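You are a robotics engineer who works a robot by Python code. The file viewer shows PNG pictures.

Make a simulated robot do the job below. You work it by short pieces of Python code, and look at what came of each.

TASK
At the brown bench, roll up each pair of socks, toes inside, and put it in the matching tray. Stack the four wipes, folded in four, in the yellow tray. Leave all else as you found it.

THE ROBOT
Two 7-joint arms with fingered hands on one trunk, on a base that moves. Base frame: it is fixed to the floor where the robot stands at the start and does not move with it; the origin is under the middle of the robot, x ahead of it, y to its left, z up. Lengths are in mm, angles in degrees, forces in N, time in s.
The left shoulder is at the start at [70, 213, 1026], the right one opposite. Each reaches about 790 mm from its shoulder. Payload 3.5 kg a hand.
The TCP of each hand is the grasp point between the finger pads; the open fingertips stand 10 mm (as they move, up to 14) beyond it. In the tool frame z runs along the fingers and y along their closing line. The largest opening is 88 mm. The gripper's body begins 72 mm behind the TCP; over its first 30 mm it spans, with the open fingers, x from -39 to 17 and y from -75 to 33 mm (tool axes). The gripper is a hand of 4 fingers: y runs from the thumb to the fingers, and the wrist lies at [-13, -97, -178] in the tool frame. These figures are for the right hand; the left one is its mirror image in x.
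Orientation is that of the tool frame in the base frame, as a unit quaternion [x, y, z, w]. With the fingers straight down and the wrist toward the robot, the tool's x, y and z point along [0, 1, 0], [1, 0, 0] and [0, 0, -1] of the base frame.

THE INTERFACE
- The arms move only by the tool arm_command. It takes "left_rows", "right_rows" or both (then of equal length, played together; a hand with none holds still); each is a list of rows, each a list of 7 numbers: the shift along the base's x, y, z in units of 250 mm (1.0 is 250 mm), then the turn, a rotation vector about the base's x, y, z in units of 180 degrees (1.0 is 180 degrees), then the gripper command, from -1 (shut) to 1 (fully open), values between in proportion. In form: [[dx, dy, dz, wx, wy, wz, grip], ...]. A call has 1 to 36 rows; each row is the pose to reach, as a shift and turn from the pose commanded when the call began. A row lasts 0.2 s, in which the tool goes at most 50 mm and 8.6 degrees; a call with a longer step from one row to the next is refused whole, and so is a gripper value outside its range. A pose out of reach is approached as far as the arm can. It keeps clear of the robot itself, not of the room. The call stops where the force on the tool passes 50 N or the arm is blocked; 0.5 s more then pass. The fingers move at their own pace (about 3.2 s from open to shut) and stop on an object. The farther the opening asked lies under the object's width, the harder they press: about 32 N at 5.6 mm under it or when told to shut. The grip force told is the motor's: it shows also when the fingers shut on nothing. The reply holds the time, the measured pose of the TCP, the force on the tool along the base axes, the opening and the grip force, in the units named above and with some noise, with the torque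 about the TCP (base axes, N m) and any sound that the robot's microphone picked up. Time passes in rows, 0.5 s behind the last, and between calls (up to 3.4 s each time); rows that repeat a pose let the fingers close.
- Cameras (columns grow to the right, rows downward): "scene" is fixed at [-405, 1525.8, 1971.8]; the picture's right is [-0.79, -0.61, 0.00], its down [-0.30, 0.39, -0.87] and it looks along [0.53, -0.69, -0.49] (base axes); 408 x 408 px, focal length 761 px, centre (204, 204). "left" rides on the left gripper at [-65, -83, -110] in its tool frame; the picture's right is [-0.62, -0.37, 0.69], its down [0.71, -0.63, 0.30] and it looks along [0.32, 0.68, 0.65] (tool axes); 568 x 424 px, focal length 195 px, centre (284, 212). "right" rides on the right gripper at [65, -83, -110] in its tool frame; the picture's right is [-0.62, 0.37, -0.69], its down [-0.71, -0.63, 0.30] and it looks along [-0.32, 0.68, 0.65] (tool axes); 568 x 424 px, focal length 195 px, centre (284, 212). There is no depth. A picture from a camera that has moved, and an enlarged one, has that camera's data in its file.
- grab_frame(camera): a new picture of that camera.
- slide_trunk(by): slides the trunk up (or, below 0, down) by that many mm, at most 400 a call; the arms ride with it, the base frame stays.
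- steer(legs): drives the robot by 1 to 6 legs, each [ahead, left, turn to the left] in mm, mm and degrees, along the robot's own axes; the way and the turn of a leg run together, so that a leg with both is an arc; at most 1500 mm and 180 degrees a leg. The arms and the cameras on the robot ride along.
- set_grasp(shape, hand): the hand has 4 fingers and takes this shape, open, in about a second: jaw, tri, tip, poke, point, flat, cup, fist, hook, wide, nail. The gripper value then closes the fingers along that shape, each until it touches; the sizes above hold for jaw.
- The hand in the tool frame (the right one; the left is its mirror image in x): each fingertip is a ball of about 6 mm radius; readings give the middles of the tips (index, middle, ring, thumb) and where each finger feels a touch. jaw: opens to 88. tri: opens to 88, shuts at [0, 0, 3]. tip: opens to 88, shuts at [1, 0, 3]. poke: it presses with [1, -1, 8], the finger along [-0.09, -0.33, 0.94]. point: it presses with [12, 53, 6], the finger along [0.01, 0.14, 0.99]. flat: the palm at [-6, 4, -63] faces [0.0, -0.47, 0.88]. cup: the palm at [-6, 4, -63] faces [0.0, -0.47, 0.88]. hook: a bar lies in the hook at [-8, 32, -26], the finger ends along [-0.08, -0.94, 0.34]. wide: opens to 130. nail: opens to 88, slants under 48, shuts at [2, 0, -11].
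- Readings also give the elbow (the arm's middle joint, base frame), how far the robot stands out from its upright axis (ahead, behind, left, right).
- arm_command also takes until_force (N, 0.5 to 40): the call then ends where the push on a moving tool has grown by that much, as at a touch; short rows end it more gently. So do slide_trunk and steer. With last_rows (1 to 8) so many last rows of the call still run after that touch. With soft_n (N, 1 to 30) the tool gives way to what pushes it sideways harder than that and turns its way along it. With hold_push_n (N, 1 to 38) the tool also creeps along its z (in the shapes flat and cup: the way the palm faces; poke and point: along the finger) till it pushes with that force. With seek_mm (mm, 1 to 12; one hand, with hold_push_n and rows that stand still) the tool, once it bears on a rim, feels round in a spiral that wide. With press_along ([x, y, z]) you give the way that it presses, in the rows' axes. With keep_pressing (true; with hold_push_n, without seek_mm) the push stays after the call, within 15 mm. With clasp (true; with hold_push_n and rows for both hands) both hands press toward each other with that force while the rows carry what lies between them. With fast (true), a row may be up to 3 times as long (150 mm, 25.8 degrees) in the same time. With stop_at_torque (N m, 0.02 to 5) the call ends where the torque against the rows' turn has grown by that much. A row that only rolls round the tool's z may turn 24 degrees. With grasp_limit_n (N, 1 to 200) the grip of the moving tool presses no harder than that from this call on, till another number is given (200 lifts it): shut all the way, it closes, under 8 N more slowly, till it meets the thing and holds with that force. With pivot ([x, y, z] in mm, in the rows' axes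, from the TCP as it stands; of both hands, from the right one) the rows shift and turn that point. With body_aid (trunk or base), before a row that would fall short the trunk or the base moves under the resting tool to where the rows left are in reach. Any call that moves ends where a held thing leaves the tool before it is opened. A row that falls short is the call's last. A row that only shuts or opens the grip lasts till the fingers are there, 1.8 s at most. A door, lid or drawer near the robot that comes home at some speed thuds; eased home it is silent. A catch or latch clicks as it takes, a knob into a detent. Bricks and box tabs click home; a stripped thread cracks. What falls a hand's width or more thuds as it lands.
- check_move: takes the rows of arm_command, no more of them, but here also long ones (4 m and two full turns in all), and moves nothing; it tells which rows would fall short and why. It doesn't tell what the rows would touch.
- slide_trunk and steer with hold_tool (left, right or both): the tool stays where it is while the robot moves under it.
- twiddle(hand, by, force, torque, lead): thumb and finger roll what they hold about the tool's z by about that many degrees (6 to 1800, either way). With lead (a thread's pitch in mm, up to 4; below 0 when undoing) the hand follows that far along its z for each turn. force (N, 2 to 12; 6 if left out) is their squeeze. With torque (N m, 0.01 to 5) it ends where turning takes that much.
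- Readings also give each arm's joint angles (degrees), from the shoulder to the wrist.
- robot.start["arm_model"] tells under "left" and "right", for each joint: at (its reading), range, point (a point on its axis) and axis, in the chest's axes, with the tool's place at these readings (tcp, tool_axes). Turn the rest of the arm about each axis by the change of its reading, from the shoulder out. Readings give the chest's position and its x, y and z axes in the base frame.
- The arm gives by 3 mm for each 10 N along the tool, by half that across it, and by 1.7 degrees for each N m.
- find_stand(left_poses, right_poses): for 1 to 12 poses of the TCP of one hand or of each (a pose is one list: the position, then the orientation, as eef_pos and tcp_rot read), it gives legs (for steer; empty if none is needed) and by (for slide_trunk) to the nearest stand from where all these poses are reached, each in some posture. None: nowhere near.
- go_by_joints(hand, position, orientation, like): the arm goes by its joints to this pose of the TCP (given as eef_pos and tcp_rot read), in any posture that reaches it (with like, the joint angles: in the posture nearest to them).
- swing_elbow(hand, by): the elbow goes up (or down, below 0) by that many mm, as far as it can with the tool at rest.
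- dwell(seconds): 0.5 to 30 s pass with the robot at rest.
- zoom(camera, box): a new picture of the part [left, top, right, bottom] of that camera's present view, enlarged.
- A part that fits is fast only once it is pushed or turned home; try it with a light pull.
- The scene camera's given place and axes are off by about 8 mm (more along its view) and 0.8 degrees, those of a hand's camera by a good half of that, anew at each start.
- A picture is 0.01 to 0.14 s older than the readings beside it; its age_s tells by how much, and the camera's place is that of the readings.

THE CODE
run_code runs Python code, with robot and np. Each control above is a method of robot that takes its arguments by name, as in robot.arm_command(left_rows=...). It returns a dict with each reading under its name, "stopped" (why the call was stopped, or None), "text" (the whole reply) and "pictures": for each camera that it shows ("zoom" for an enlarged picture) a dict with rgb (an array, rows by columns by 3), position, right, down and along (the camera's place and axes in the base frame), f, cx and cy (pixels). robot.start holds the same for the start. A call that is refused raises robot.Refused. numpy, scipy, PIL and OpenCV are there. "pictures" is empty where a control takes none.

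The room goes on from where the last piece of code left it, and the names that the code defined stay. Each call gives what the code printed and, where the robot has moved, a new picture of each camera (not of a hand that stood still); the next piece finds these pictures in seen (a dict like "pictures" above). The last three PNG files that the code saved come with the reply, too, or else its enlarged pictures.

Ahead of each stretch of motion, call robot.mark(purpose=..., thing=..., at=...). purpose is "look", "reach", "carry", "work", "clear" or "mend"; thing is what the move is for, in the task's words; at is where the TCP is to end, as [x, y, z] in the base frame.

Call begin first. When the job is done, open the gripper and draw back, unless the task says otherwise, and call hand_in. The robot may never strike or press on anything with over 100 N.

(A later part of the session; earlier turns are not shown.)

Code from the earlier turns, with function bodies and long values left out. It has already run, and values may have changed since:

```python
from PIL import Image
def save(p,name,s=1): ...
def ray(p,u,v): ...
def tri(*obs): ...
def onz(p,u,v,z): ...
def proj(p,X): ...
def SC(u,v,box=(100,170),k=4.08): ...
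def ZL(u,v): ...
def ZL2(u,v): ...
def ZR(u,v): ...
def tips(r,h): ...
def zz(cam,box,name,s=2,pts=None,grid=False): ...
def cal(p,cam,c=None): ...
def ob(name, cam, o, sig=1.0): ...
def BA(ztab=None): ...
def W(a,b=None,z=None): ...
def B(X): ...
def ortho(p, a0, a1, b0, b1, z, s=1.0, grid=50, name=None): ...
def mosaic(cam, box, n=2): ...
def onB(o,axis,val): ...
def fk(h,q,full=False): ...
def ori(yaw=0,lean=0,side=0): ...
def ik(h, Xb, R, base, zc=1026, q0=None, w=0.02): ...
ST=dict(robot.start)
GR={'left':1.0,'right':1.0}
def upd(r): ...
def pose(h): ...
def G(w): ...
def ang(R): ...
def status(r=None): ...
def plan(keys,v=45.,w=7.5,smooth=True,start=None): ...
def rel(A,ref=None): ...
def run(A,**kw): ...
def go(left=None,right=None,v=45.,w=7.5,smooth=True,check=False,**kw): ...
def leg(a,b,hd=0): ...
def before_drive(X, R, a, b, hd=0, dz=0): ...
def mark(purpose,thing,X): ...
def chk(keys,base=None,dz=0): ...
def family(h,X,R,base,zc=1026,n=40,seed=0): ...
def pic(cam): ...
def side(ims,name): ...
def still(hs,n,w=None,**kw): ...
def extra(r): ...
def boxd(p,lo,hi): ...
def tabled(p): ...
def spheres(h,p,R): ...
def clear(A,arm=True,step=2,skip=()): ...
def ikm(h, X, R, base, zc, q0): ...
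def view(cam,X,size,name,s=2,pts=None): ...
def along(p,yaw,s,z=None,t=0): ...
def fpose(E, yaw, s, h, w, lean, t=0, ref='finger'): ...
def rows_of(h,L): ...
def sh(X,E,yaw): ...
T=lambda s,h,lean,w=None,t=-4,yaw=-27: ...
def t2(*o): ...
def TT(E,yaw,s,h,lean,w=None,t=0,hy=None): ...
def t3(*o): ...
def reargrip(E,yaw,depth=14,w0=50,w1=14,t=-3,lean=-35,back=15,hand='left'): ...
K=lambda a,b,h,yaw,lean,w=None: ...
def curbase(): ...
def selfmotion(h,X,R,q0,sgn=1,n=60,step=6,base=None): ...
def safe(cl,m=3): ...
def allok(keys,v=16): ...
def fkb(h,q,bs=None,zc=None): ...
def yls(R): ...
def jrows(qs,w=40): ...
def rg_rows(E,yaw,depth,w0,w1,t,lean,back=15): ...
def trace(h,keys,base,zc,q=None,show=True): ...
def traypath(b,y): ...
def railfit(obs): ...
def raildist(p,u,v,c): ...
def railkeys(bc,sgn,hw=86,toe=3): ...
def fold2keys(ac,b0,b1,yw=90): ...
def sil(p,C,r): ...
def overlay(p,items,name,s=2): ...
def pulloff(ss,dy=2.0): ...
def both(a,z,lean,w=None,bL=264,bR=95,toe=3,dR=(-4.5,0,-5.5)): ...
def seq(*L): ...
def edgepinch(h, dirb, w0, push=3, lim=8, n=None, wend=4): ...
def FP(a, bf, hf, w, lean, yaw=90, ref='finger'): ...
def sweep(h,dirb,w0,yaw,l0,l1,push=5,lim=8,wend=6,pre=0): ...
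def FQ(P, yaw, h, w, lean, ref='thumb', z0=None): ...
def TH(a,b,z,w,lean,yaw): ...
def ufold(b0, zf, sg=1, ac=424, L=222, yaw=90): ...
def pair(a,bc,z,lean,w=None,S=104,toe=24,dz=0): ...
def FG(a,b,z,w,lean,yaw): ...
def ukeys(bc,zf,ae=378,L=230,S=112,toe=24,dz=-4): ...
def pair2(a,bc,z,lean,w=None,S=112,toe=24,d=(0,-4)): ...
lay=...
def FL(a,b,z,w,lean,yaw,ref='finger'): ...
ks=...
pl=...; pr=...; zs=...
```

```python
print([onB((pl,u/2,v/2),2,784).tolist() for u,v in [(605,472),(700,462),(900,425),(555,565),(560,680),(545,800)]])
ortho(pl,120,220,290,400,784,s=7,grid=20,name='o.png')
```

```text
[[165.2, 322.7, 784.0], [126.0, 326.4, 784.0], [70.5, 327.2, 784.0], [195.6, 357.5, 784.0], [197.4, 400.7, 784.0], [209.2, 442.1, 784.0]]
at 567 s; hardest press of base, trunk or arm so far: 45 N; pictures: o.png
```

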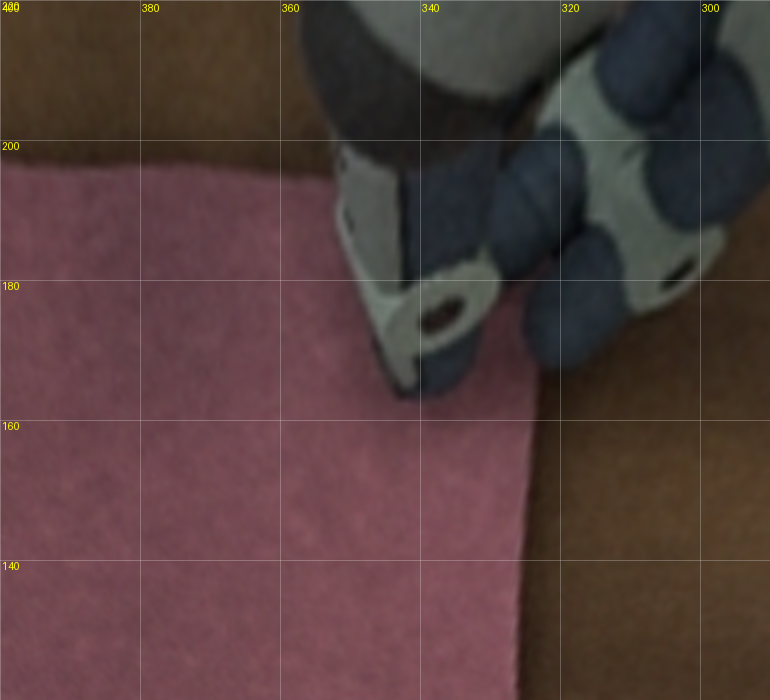

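```python
r=go(left=[FL(169,332,793,6,15,-60)],v=6)
r=run(rows_of('left',[FL(169,332,z,6,15,-60) for z in (791,789.5,788,786.5,785,783.5,782,780.5)]),until_force=5.5);status();print(B(tips(ST,'left')).round(1))
zs=view('scene',(90,360,790),280,'s.png');zl=view('left',(170,335,785),90,'l.png');zr=view('right',(0,350,800),80,'r.png')
```

```text
STOP: stopped in row 6 (left hand): the force on the tool changed by as much as was asked; the commanded pose now lies on the row's line, as far along as the tool got
left [165.2 339.  796. ] yaw/lean/side [-59.9  14.8   0.4] w 4.3 gf 0.0 F [-0.7, -1.2, 2.6] q [88, -15, 38, 25, 30, -42, -76] elbow [-102.4  485.9 1098.8]
right [3.000e-01 3.498e+02 7.981e+02] yaw/lean/side [ 24.  -28.    0.1] w 7.7 gf 9.5 F [0.5, 2.0, 0.9] q [96, 5, 16, 118, -58, 70, -84] elbow [ -88.2  133.8 1133.9]
t 569.2 base [-456.   366.5] -0.4 chest z 1131.4 stopped stopped in row 6 (left hand): the force on the tool changed by as much as was asked; the commanded pose now lies on the row's line, as far along as the tool got
[[164.  330.4 791.4]
 [176.6 336.9 791.4]
 [189.7 341.8 793.9]
 [160.1 347.4 795.1]]
at 569 s; hardest press of base, trunk or arm so far: 45 N; pictures: scene, left, s.png, l.png, r.png
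```

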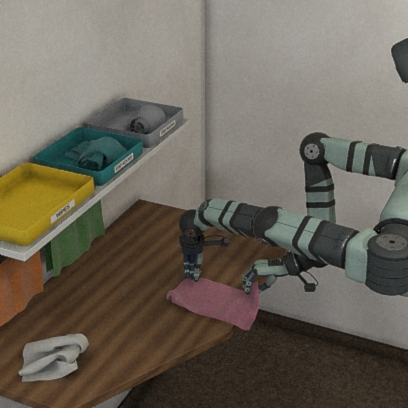

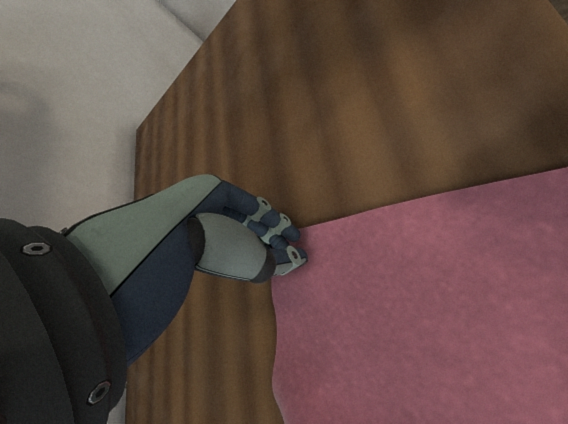

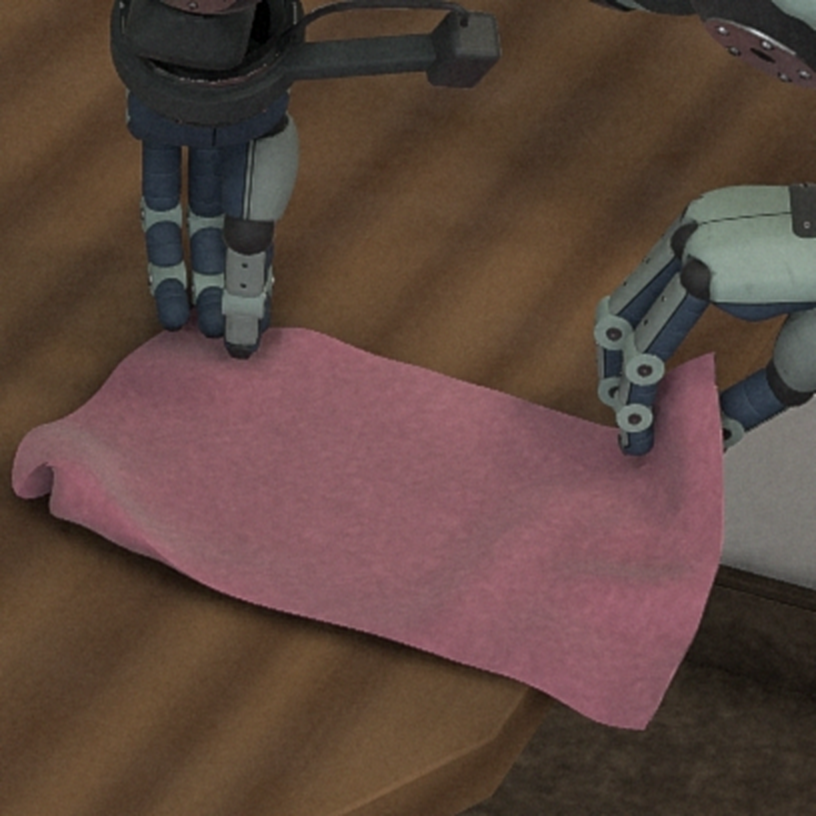

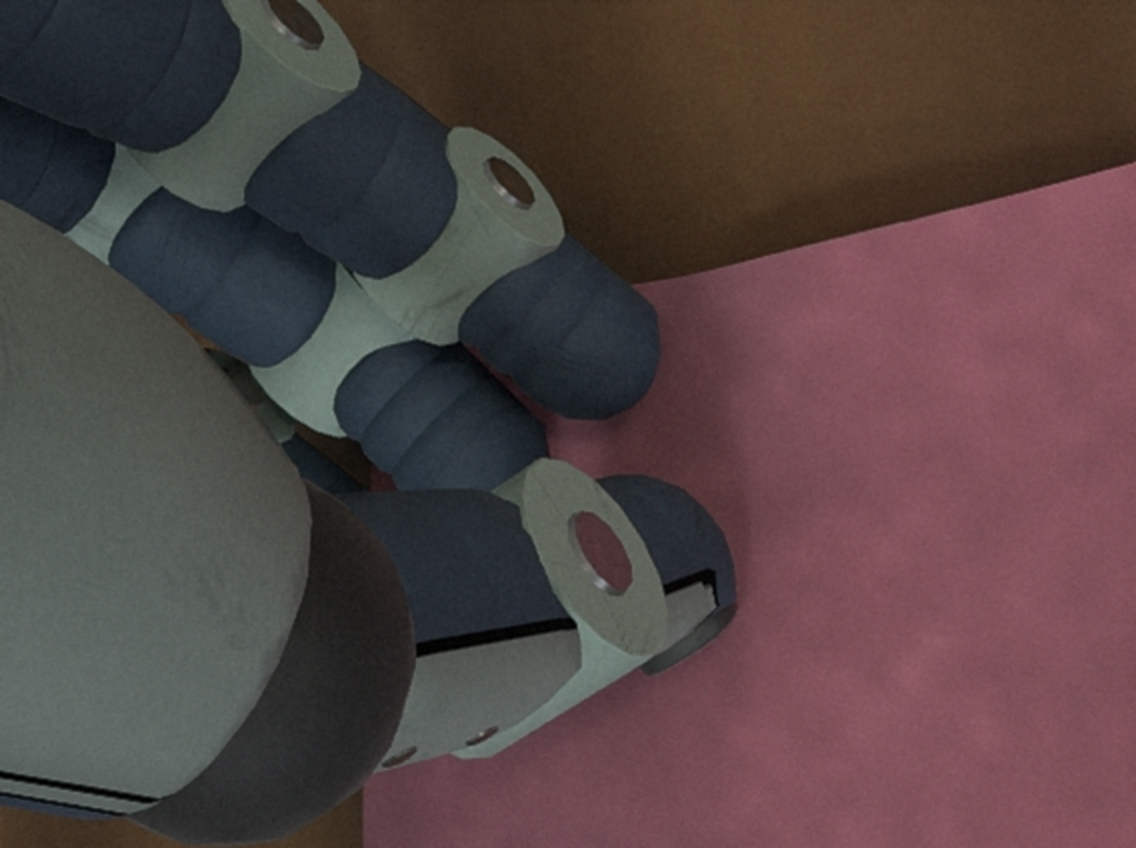

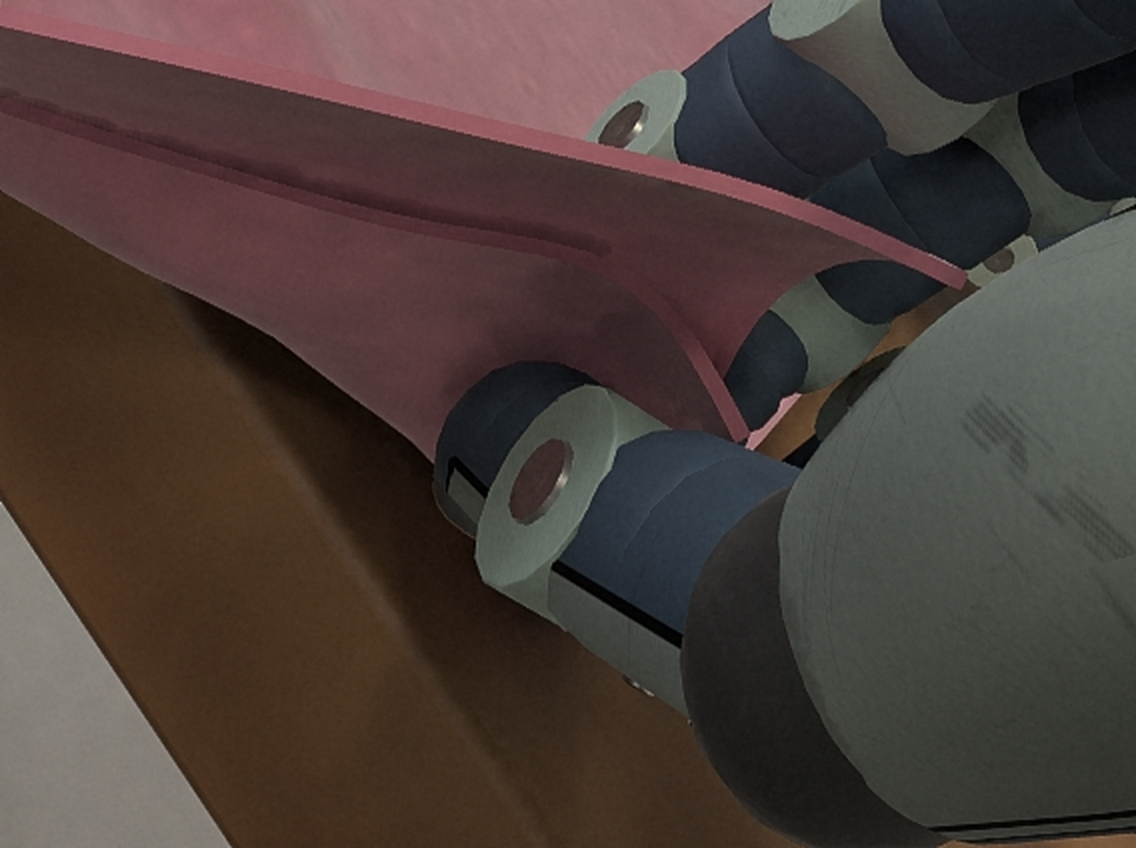

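```python
pL,RL=pose('left');XL=B(pL);print(XL)
r=run({'left':[(W((XL[0],XL[1],min(XL[2],796)-1.8)),RL,GR['left'])]*2})
print(ST['left_contact_force'])
p,R=pose('right');X=B(p)
mark('mend','pink wipe',(X[0]-12,X[1],X[2]+18))
r=still(['right'],2,0,grasp_limit_n=1.5);print(ST['right_width'],ST['right_gripper_force'])
r=go(right=[((X[0]-3,X[1],X[2]+9),ori(22,-30)),((X[0]-11,X[1],X[2]+18),ori(20,-33))],v=4);status()
zs=view('scene',(90,360,790),280,'s.png');zl=view('left',(170,335,785),90,'l.png');zr=view('right',B(pose('right')[0]),80,'r.png')
```

```text
[165.2 339.  796. ]
[-0.5, -1.6, 5.6]
5.8 1.2
left [165.2 339.5 796.3] yaw/lean/side [-59.8  14.7   0.4] w 4.3 gf 0.1 F [-0.9, -2.2, 6.9] q [88, -14, 39, 26, 30, -42, -76] elbow [-101.2  487.4 1098.9]
right [-11.2 350.1 816.6] yaw/lean/side [ 20.1 -33.2  -0.4] w 5.8 gf 1.5 F [1.2, 2.6, 0.9] q [104, -23, -2, 122, -65, 89, -58] elbow [-112.7  268.3 1167. ]
t 573.3 base [-456.   366.5] -0.4 chest z 1129.9 stopped None
at 573 s; hardest press of base, trunk or arm so far: 45 N; pictures: scene, right, s.png, l.png, r.png
```

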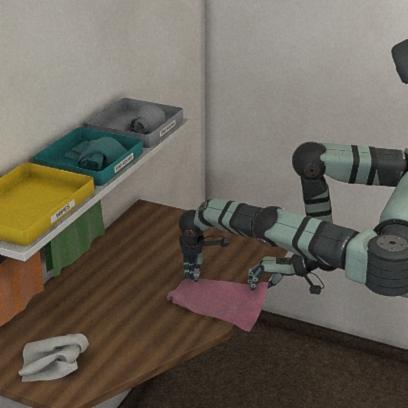

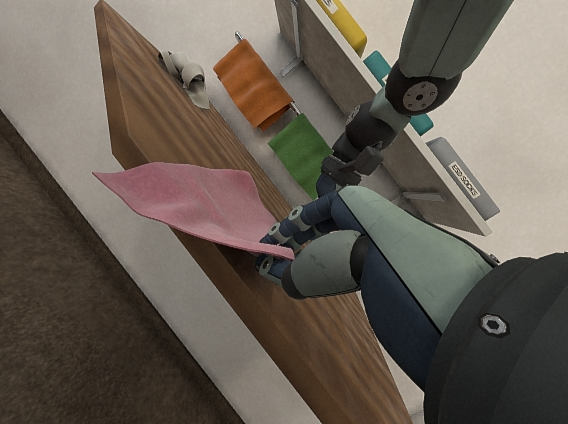

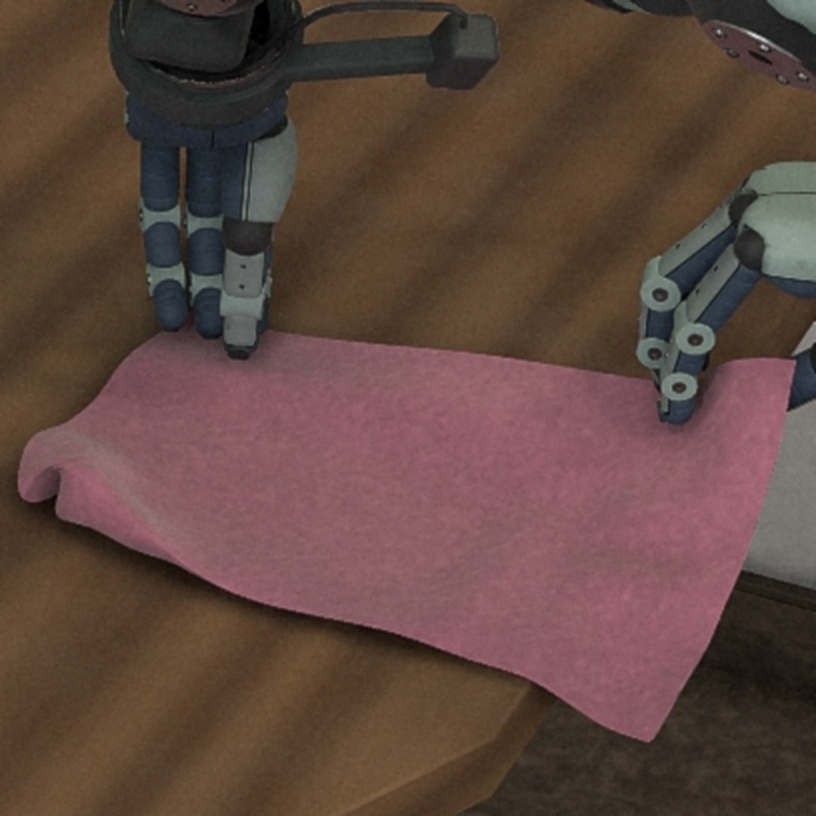

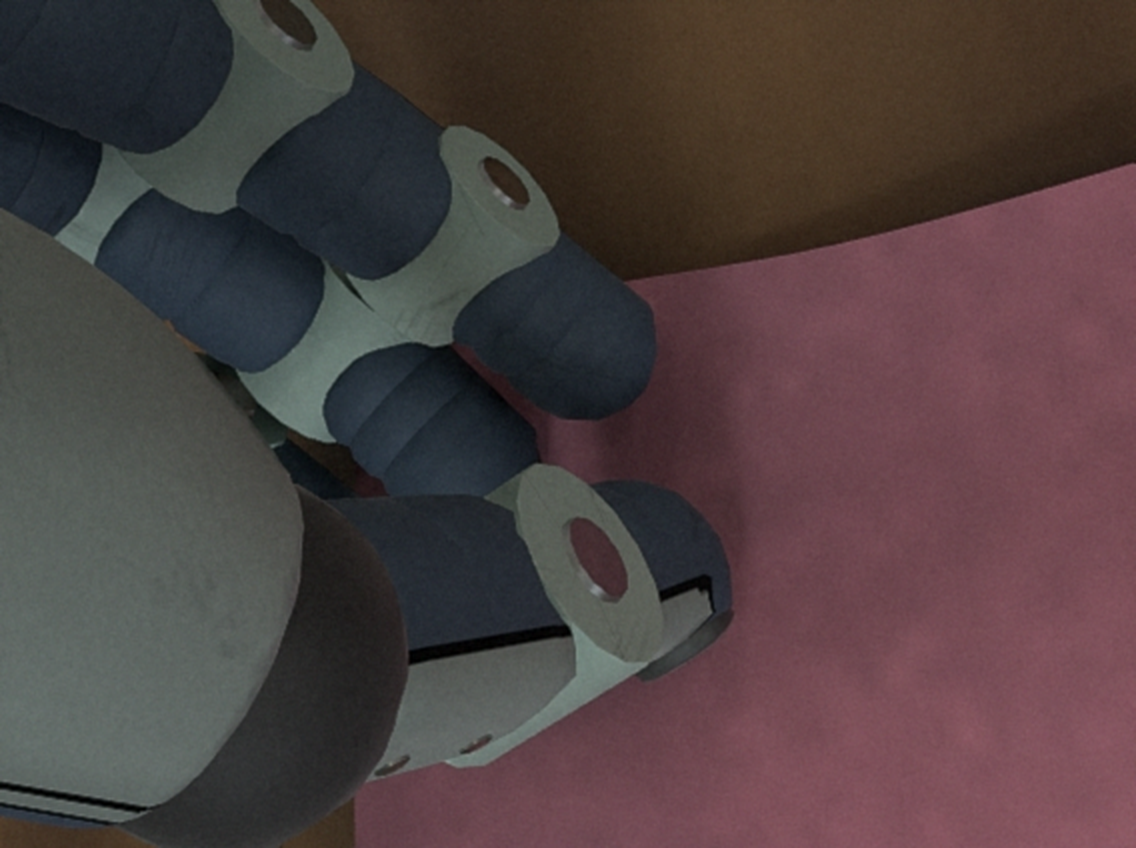

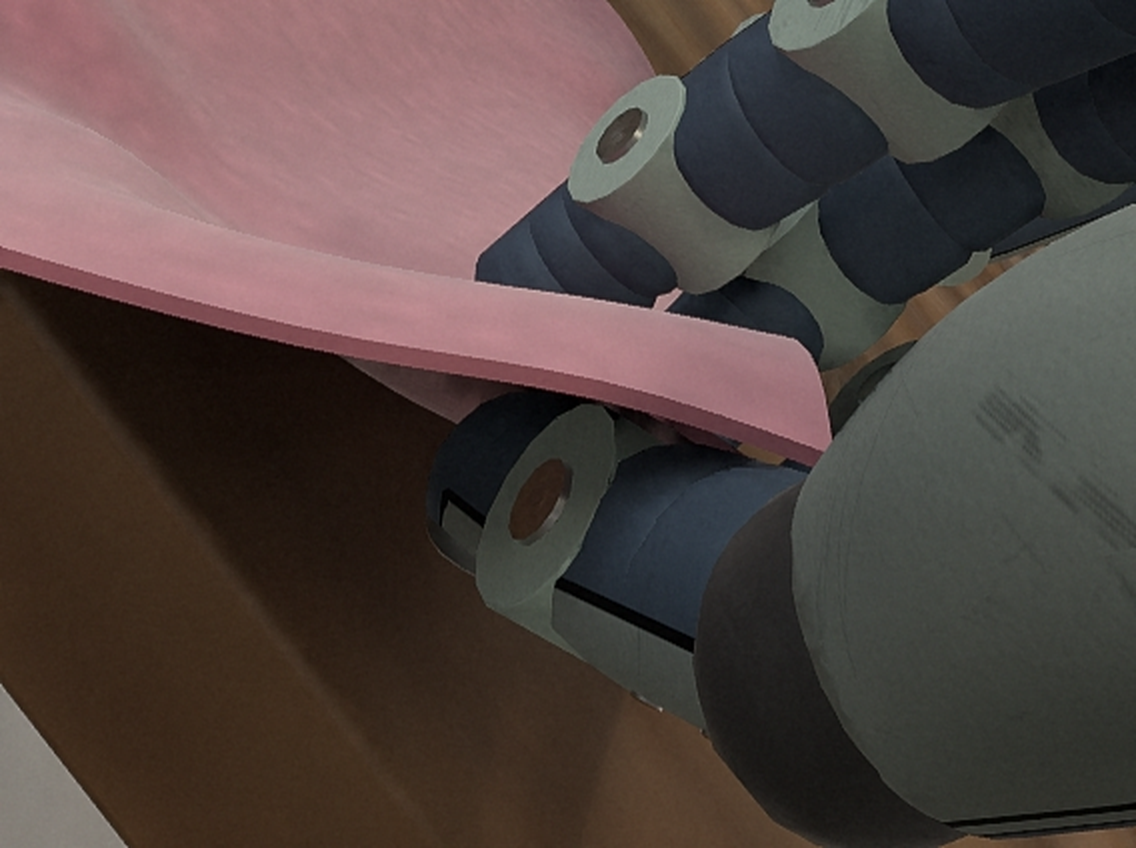

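```python
p,R=pose('right');X=B(p)
r=go(right=[((X[0]-7.5,X[1],X[2]+3),ori(20,-31))],v=2.5);status()
zs=view('scene',(90,360,790),280,'s.png');zl=view('left',(170,335,785),90,'l.png');zr=view('right',B(pose('right')[0]),80,'r.png')
```

```text
left [165.2 339.5 795.7] yaw/lean/side [-59.9  14.7   0.4] w 5.8 gf 0.1 F [-1.1, -1.7, 5.8] q [88, -14, 39, 25, 30, -42, -76] elbow [-101.5  486.6 1099. ]
right [-18.4 350.5 819.2] yaw/lean/side [ 19.9 -31.2  -0. ] w 5.8 gf 1.2 F [1.8, 2.3, 0.4] q [105, -17, 5, 125, -56, 87, -57] elbow [-104.5  239.7 1178. ]
t 574.7 base [-456.   366.5] -0.4 chest z 1130.9 stopped None
at 575 s; hardest press of base, trunk or arm so far: 45 N; pictures: scene, right, s.png, l.png, r.png
```

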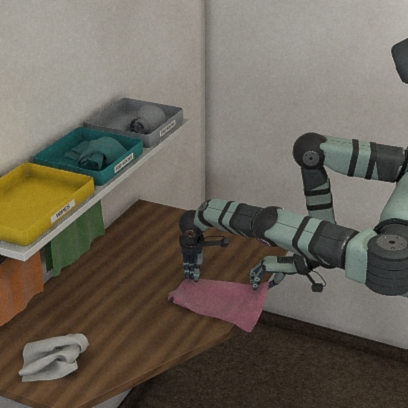

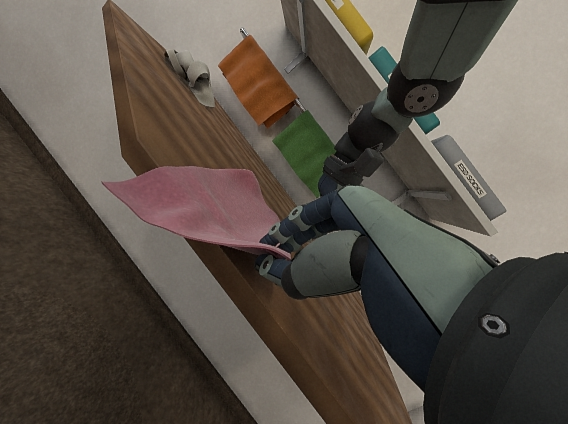

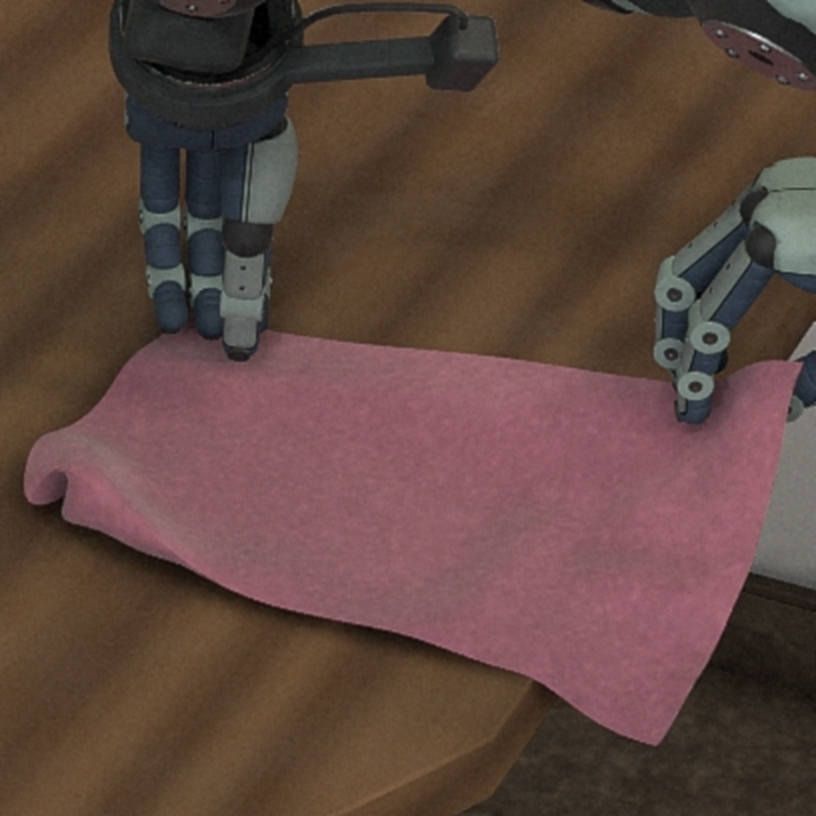

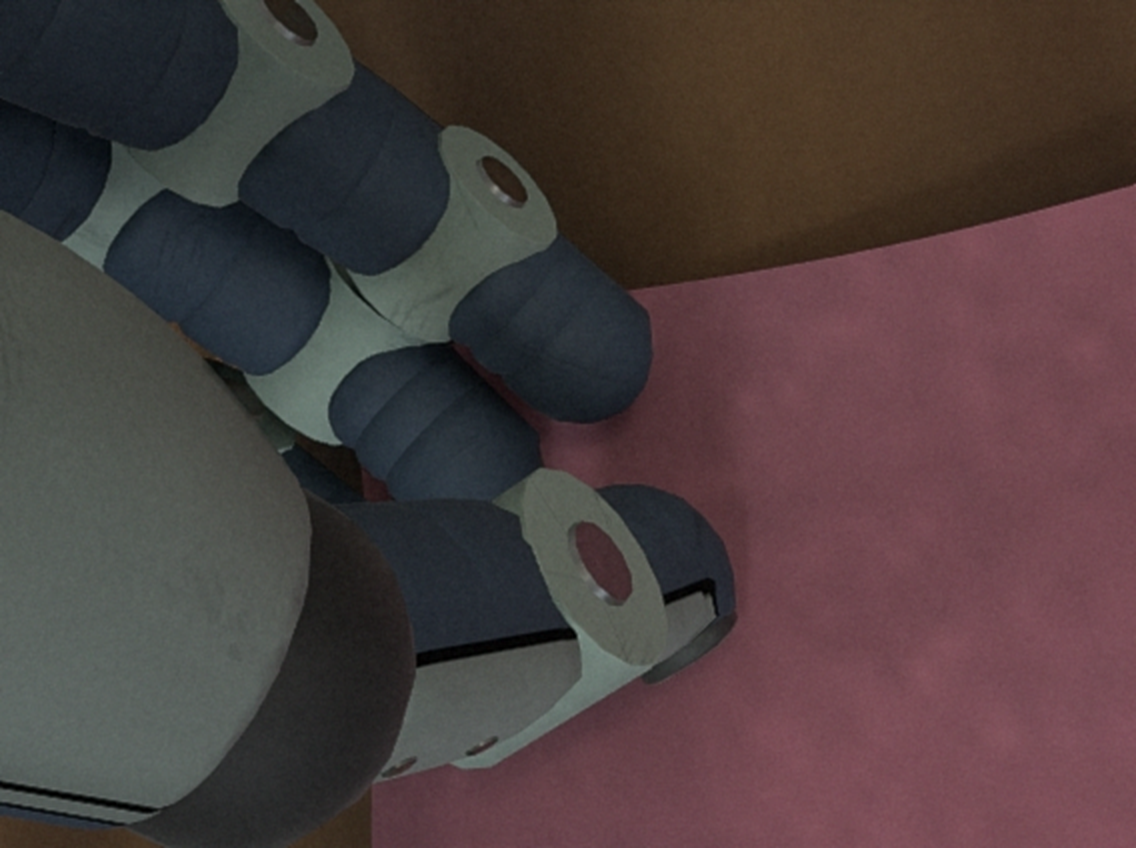

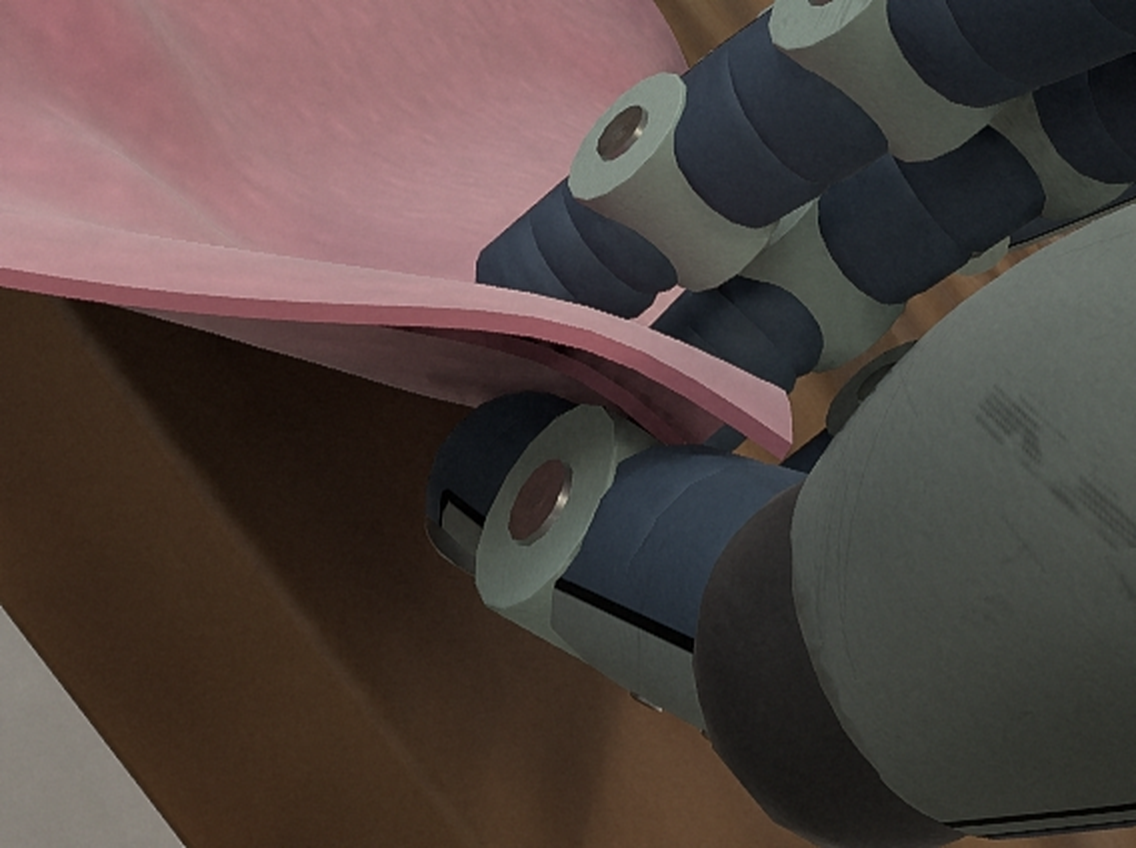

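```python
za=view('right',B(pose('right')[0]),50,'r0.png')
p,R=pose('right');X=B(p)
r=go(right=[((X[0]-4,X[1],X[2]+1),ori(20,-31))],v=2);status()
zb=view('right',B(pose('right')[0]),50,'r.png');zs=view('scene',(-10,360,810),120,'s.png')
```

```text
left [165.5 339.7 795.9] yaw/lean/side [-59.8  14.6   0.5] w 5.0 gf 0.1 F [-0.7, -1.6, 6.0] q [88, -14, 39, 25, 30, -42, -76] elbow [-101.5  486.6 1099. ]
right [-22.1 349.4 820.2] yaw/lean/side [ 20.5 -30.5  -0. ] w 5.8 gf 1.4 F [1.4, 2.4, 0.4] q [107, -16, 6, 126, -52, 86, -54] elbow [-104.6  238.6 1185. ]
t 575.6 base [-456.   366.5] -0.4 chest z 1131.0 stopped None
at 576 s; hardest press of base, trunk or arm so far: 45 N; pictures: scene, right, r0.png, r.png, s.png
```

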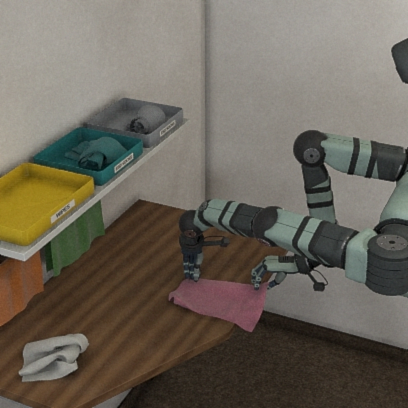

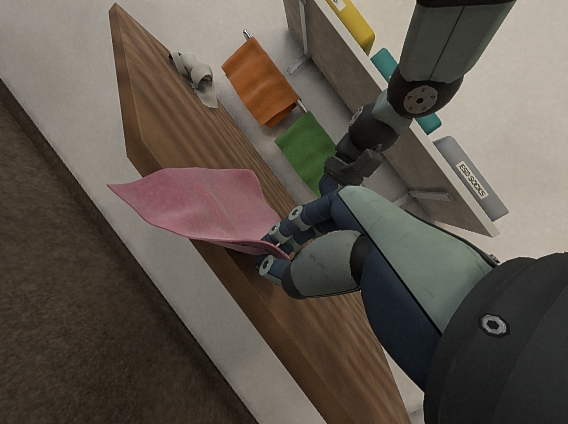

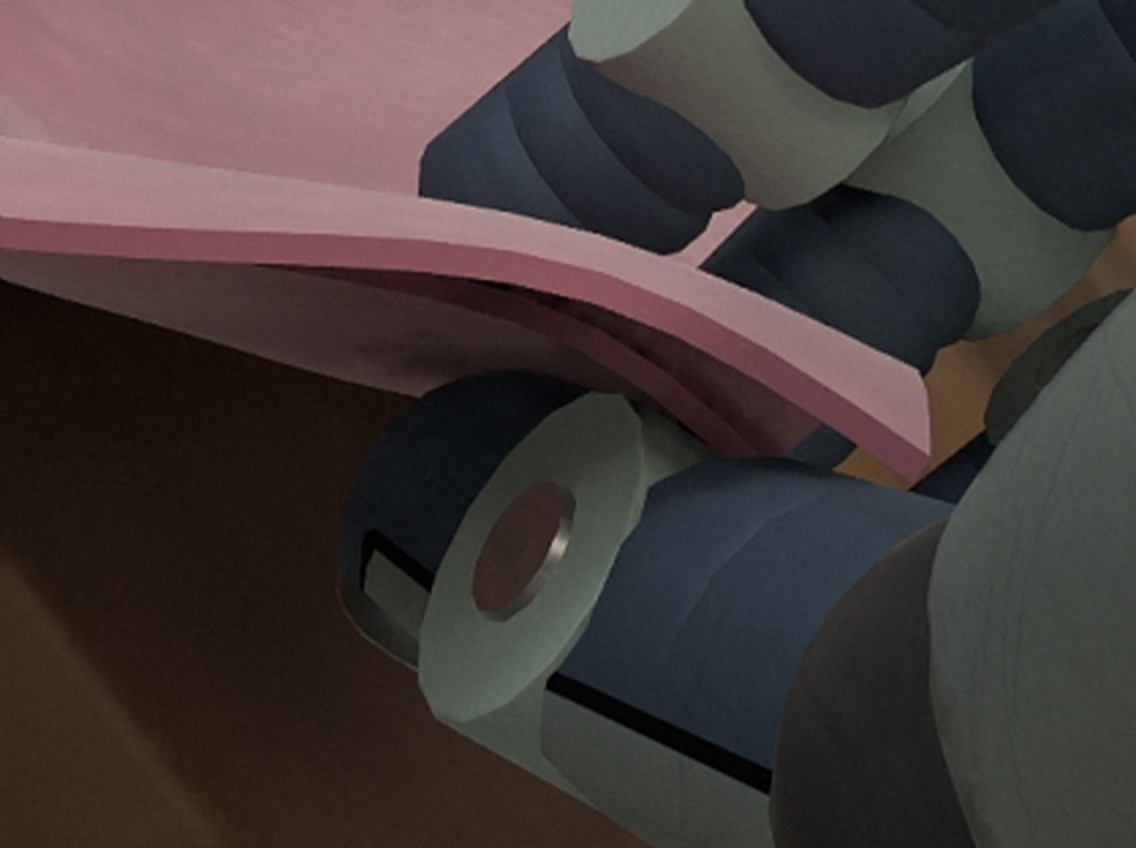

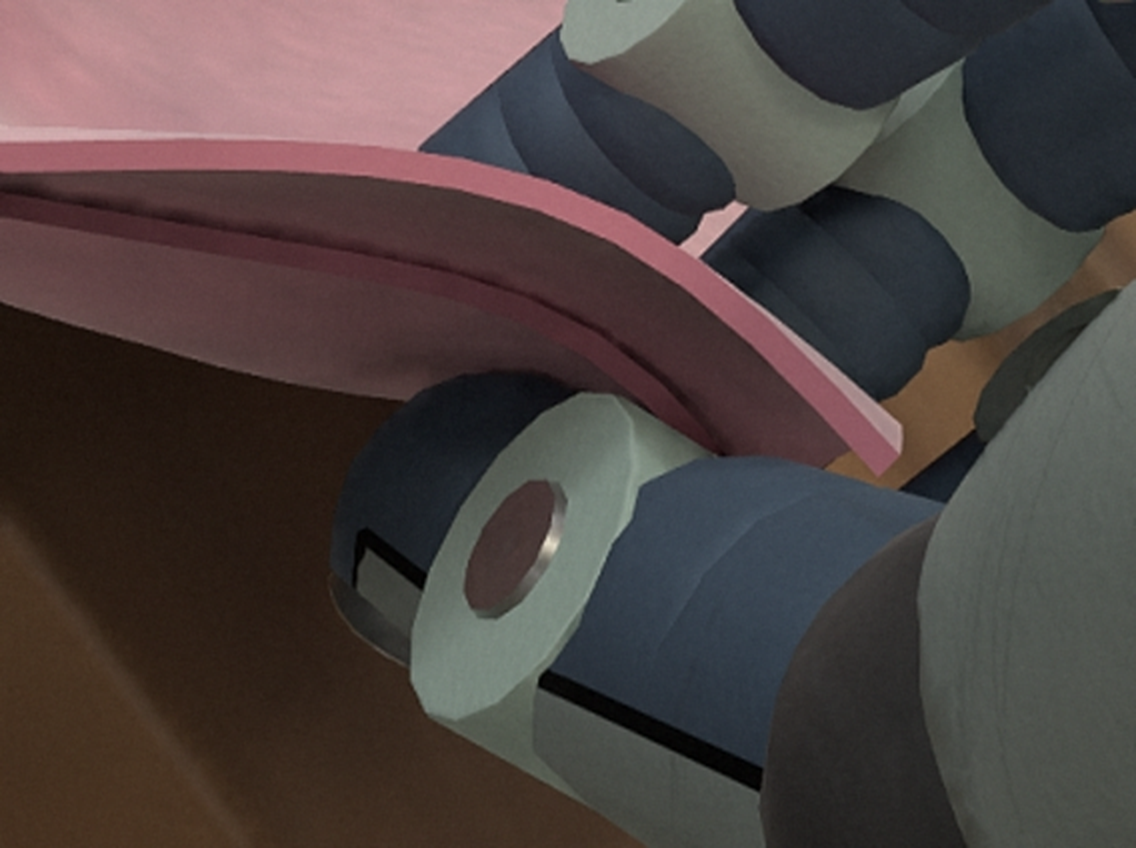

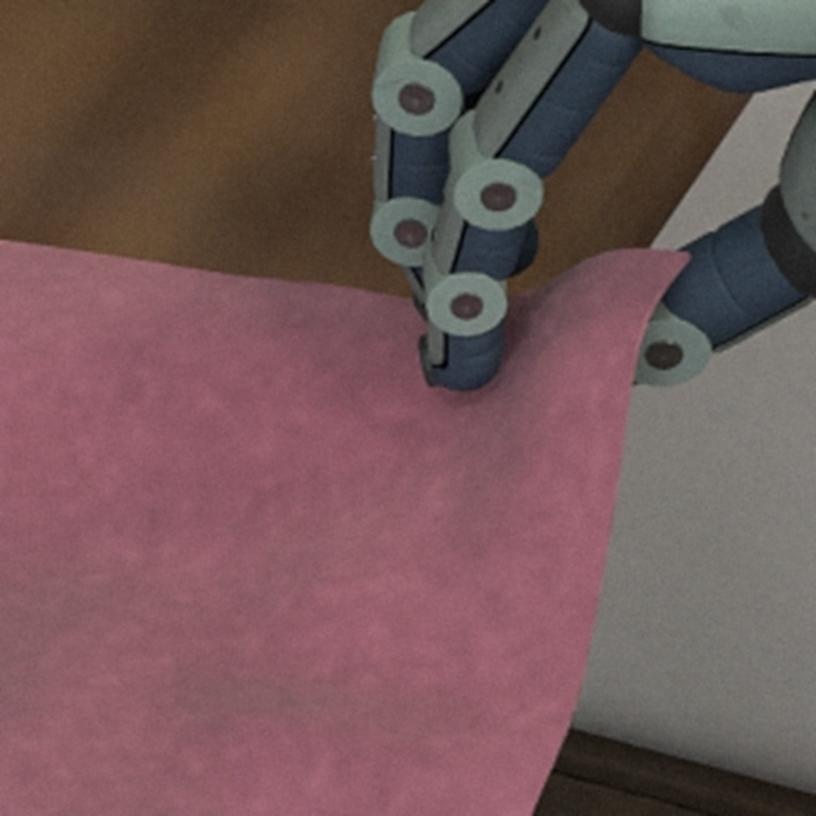

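```python
p,R=pose('right');print(ST['right_fingertips'])
def tool(X): return R.inv().apply(W(X)-p).round(1)
C,e=t3((zs,690,255),(zb,885,468));print(C,e,tool(C))
def raytool(pc,u,v,y):
    o,d=ray(pc,u/2,v/2);o=R.inv().apply(o-p);d=R.inv().apply(d);return (o+d*(y-o[1])/d[1]).round(1)
for y in (-10,-7,-4,-1):
    print(y,'Bc',raytool(zb,885,468,y),'B',raytool(zb,600,215,y),raytool(zb,200,155,y),'A',raytool(zb,715,450,y),raytool(zb,560,330,y),raytool(zb,200,240,y))
for x in (-10,0,10,20):
    for u,v in ((660,305),(635,380),(625,450)):
        o,d=ray(zs,u/2,v/2);o=R.inv().apply(o-p);d=R.inv().apply(d);print(x,(o+d*(x-o[0])/d[0]).round(1),end='')
    print()
print('index in scene',onB((zs,235,180),1,B(tips(ST,'right'))[0][1]),B(tips(ST,'right'))[0])
```

```text
[[5.9, 6.9, 2.4], [-10.5, 8.4, 3.0], [-23.5, 4.3, 0.3], [-0.1, -7.1, 1.9]]
[-46.6 345.  840.5] [0.5, 0.5] [  4.5 -10.8 -29.9]
-10 Bc [  3.8 -10.  -28.3] B [ 18.6 -10.  -26.6] [ 26.7 -10.  -11.1] A [  6.4 -10.  -21.4] [ 14.  -10.  -19.8] [ 23.  -10.   -6.7]
-7 Bc [  0.9  -7.  -24.3] B [ 16.4  -7.  -22.6] [24.9 -7.  -6.3] A [  3.6  -7.  -17.1] [ 11.6  -7.  -15.4] [21.  -7.  -1.6]
-4 Bc [ -2.   -4.  -20.3] B [ 14.2  -4.  -18.5] [23.1 -4.  -1.5] A [  0.9  -4.  -12.8] [  9.2  -4.  -11. ] [19.1 -4.   3.4]
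-1 Bc [ -4.9  -1.  -16.3] B [ 12.   -1.  -14.4] [21.3 -1.   3.3] A [-1.9 -1.  -8.5] [ 6.7 -1.  -6.6] [17.1 -1.   8.4]
-10 [-10.  -17.1 -11.6]-10 [-10.  -21.5   2. ]-10 [-10.  -27.2  13.8]
0 [  0.  -13.4 -17.6]0 [  0.  -17.6  -4.1]0 [  0.  -23.3   7.6]
10 [ 10.   -9.6 -23.7]10 [ 10.  -13.8 -10.2]10 [ 10.  -19.5   1.4]
20 [ 20.   -5.8 -29.7]20 [ 20.  -10.  -16.3]20 [ 20.  -15.6  -4.8]
index in scene [-17.2 357.4 821.3] [-17.5 357.4 821.6]
at 576 s; hardest press of base, trunk or arm so far: 45 N; pictures: none, as the robot has not moved
```

```python
p,R=pose('right');X=B(p)
r=go(right=[((X[0]-12,X[1]+1,X[2]+2),ori(20,-29))],v=3);status()
zb=view('right',B(pose('right')[0]),50,'r.png');zs=view('scene',(-25,360,815),120,'s.png');zs2=view('scene',(80,390,790),320,'s2.png')
```

```text
left [165.2 340.  795.7] yaw/lean/side [-59.8  14.6   0.5] w 5.2 gf 0.1 F [-0.6, -2.0, 5.3] q [88, -14, 39, 25, 30, -42, -76] elbow [-101.5  486.6 1099. ]
right [-35.3 351.4 822.1] yaw/lean/side [ 19.7 -29.5   0.1] w 5.8 gf 1.5 F [0.9, 2.2, 0.6] q [106, -15, 8, 128, -51, 88, -56] elbow [-103.7  234.  1184. ]
t 577.0 base [-456.1  366.6] -0.4 chest z 1131.0 stopped None
at 578 s; hardest press of base, trunk or arm so far: 45 N; pictures: scene, right, r.png, s.png, s2.png
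```

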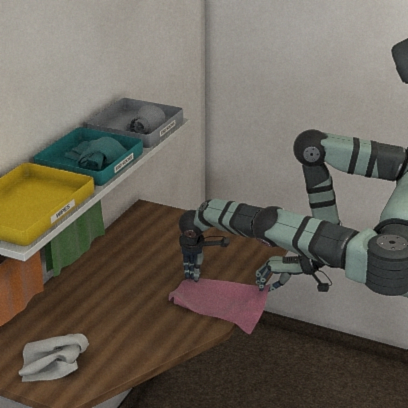

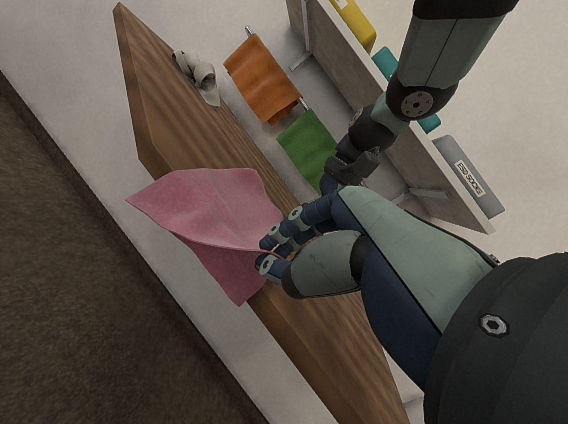

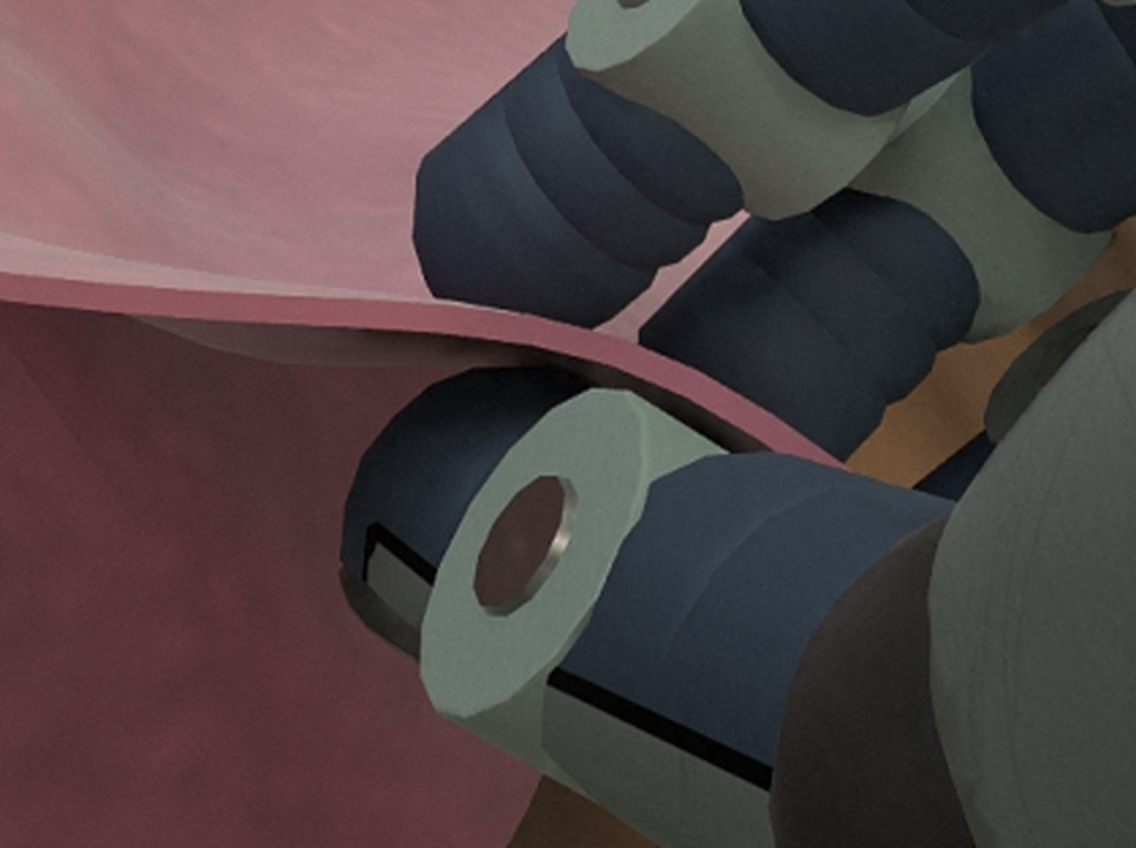

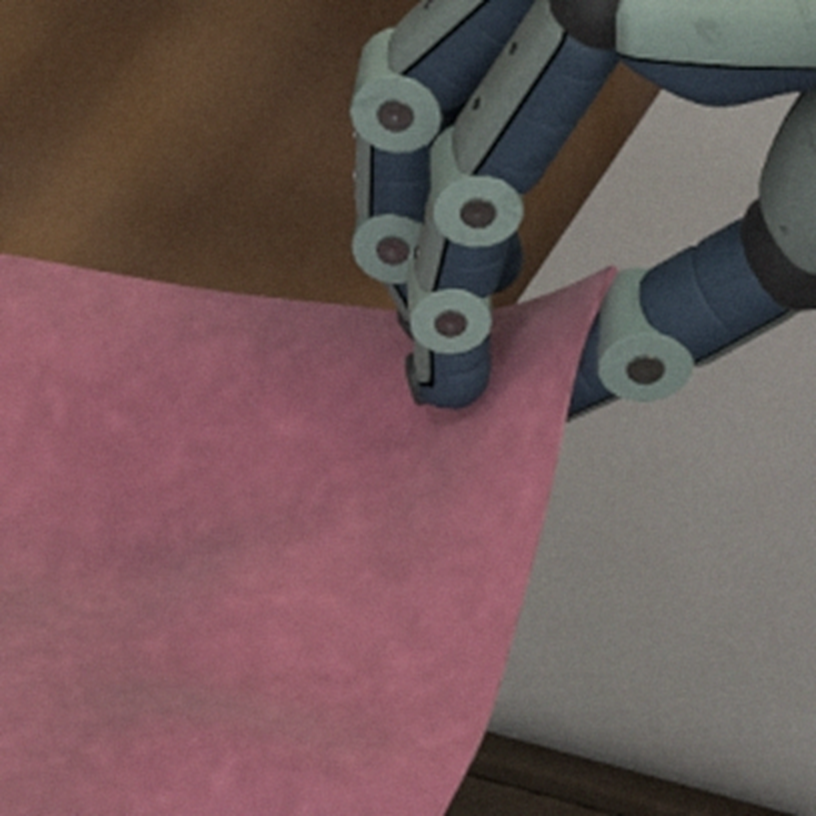

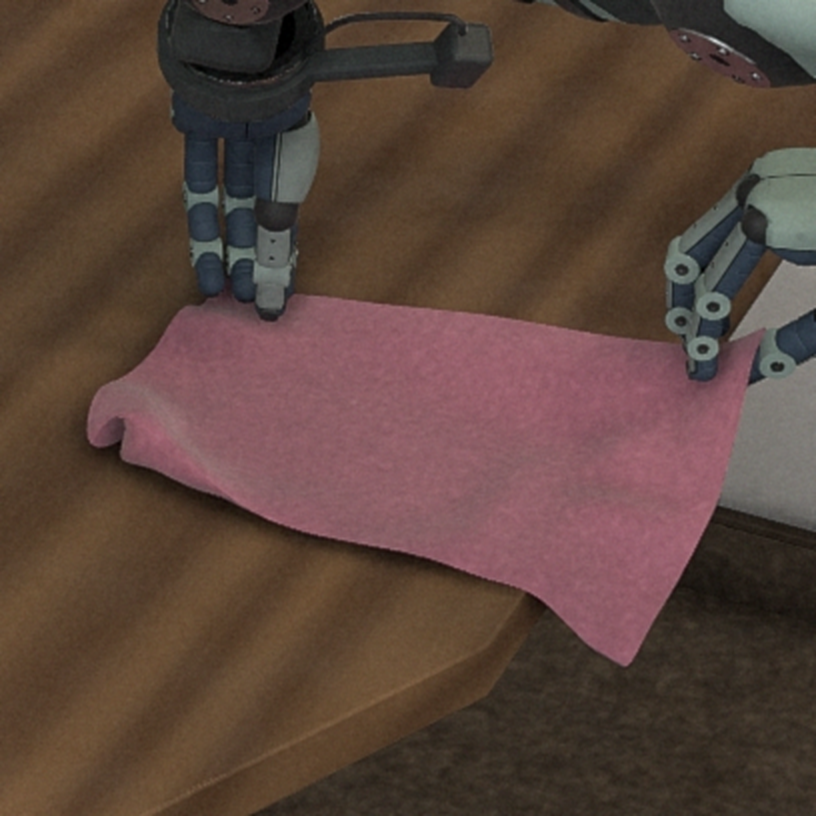

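```python
zr=view('right',(-20,390,780),220,'r.png')
pr=pic('right');p,R=pose('right')
for a in (-5,-15,-25): print(a,onB((pr,239,305),0,a),onB((pr,265,285),0,a),onB((pr,125,200),0,a))
print('ridge corner',t3((zs2,627,666),(pr,250,400)))
o,d=ray(zs,612/2,267/2)
for b in (335,340,345): print(onB((zs,306,133.5),1,b))
```

```text
-5 [ -5.  324.5 752.9] [ -5.  327.2 788.2] [ -5.  476.7 718.3]
-15 [-15.  327.4 760.9] [-15.  329.9 794.1] [-15.  470.3 728.5]
-25 [-25.  330.3 768.9] [-25.  332.6 799.9] [-25.  463.9 738.6]
ridge corner (array([-38.9, 455.4, 751.8]), [0.6, 0.6])
[-45.9 335.  832.3]
[-47.7 340.  836. ]
[-49.4 345.  839.7]
at 578 s; hardest press of base, trunk or arm so far: 45 N; pictures: r.png
```

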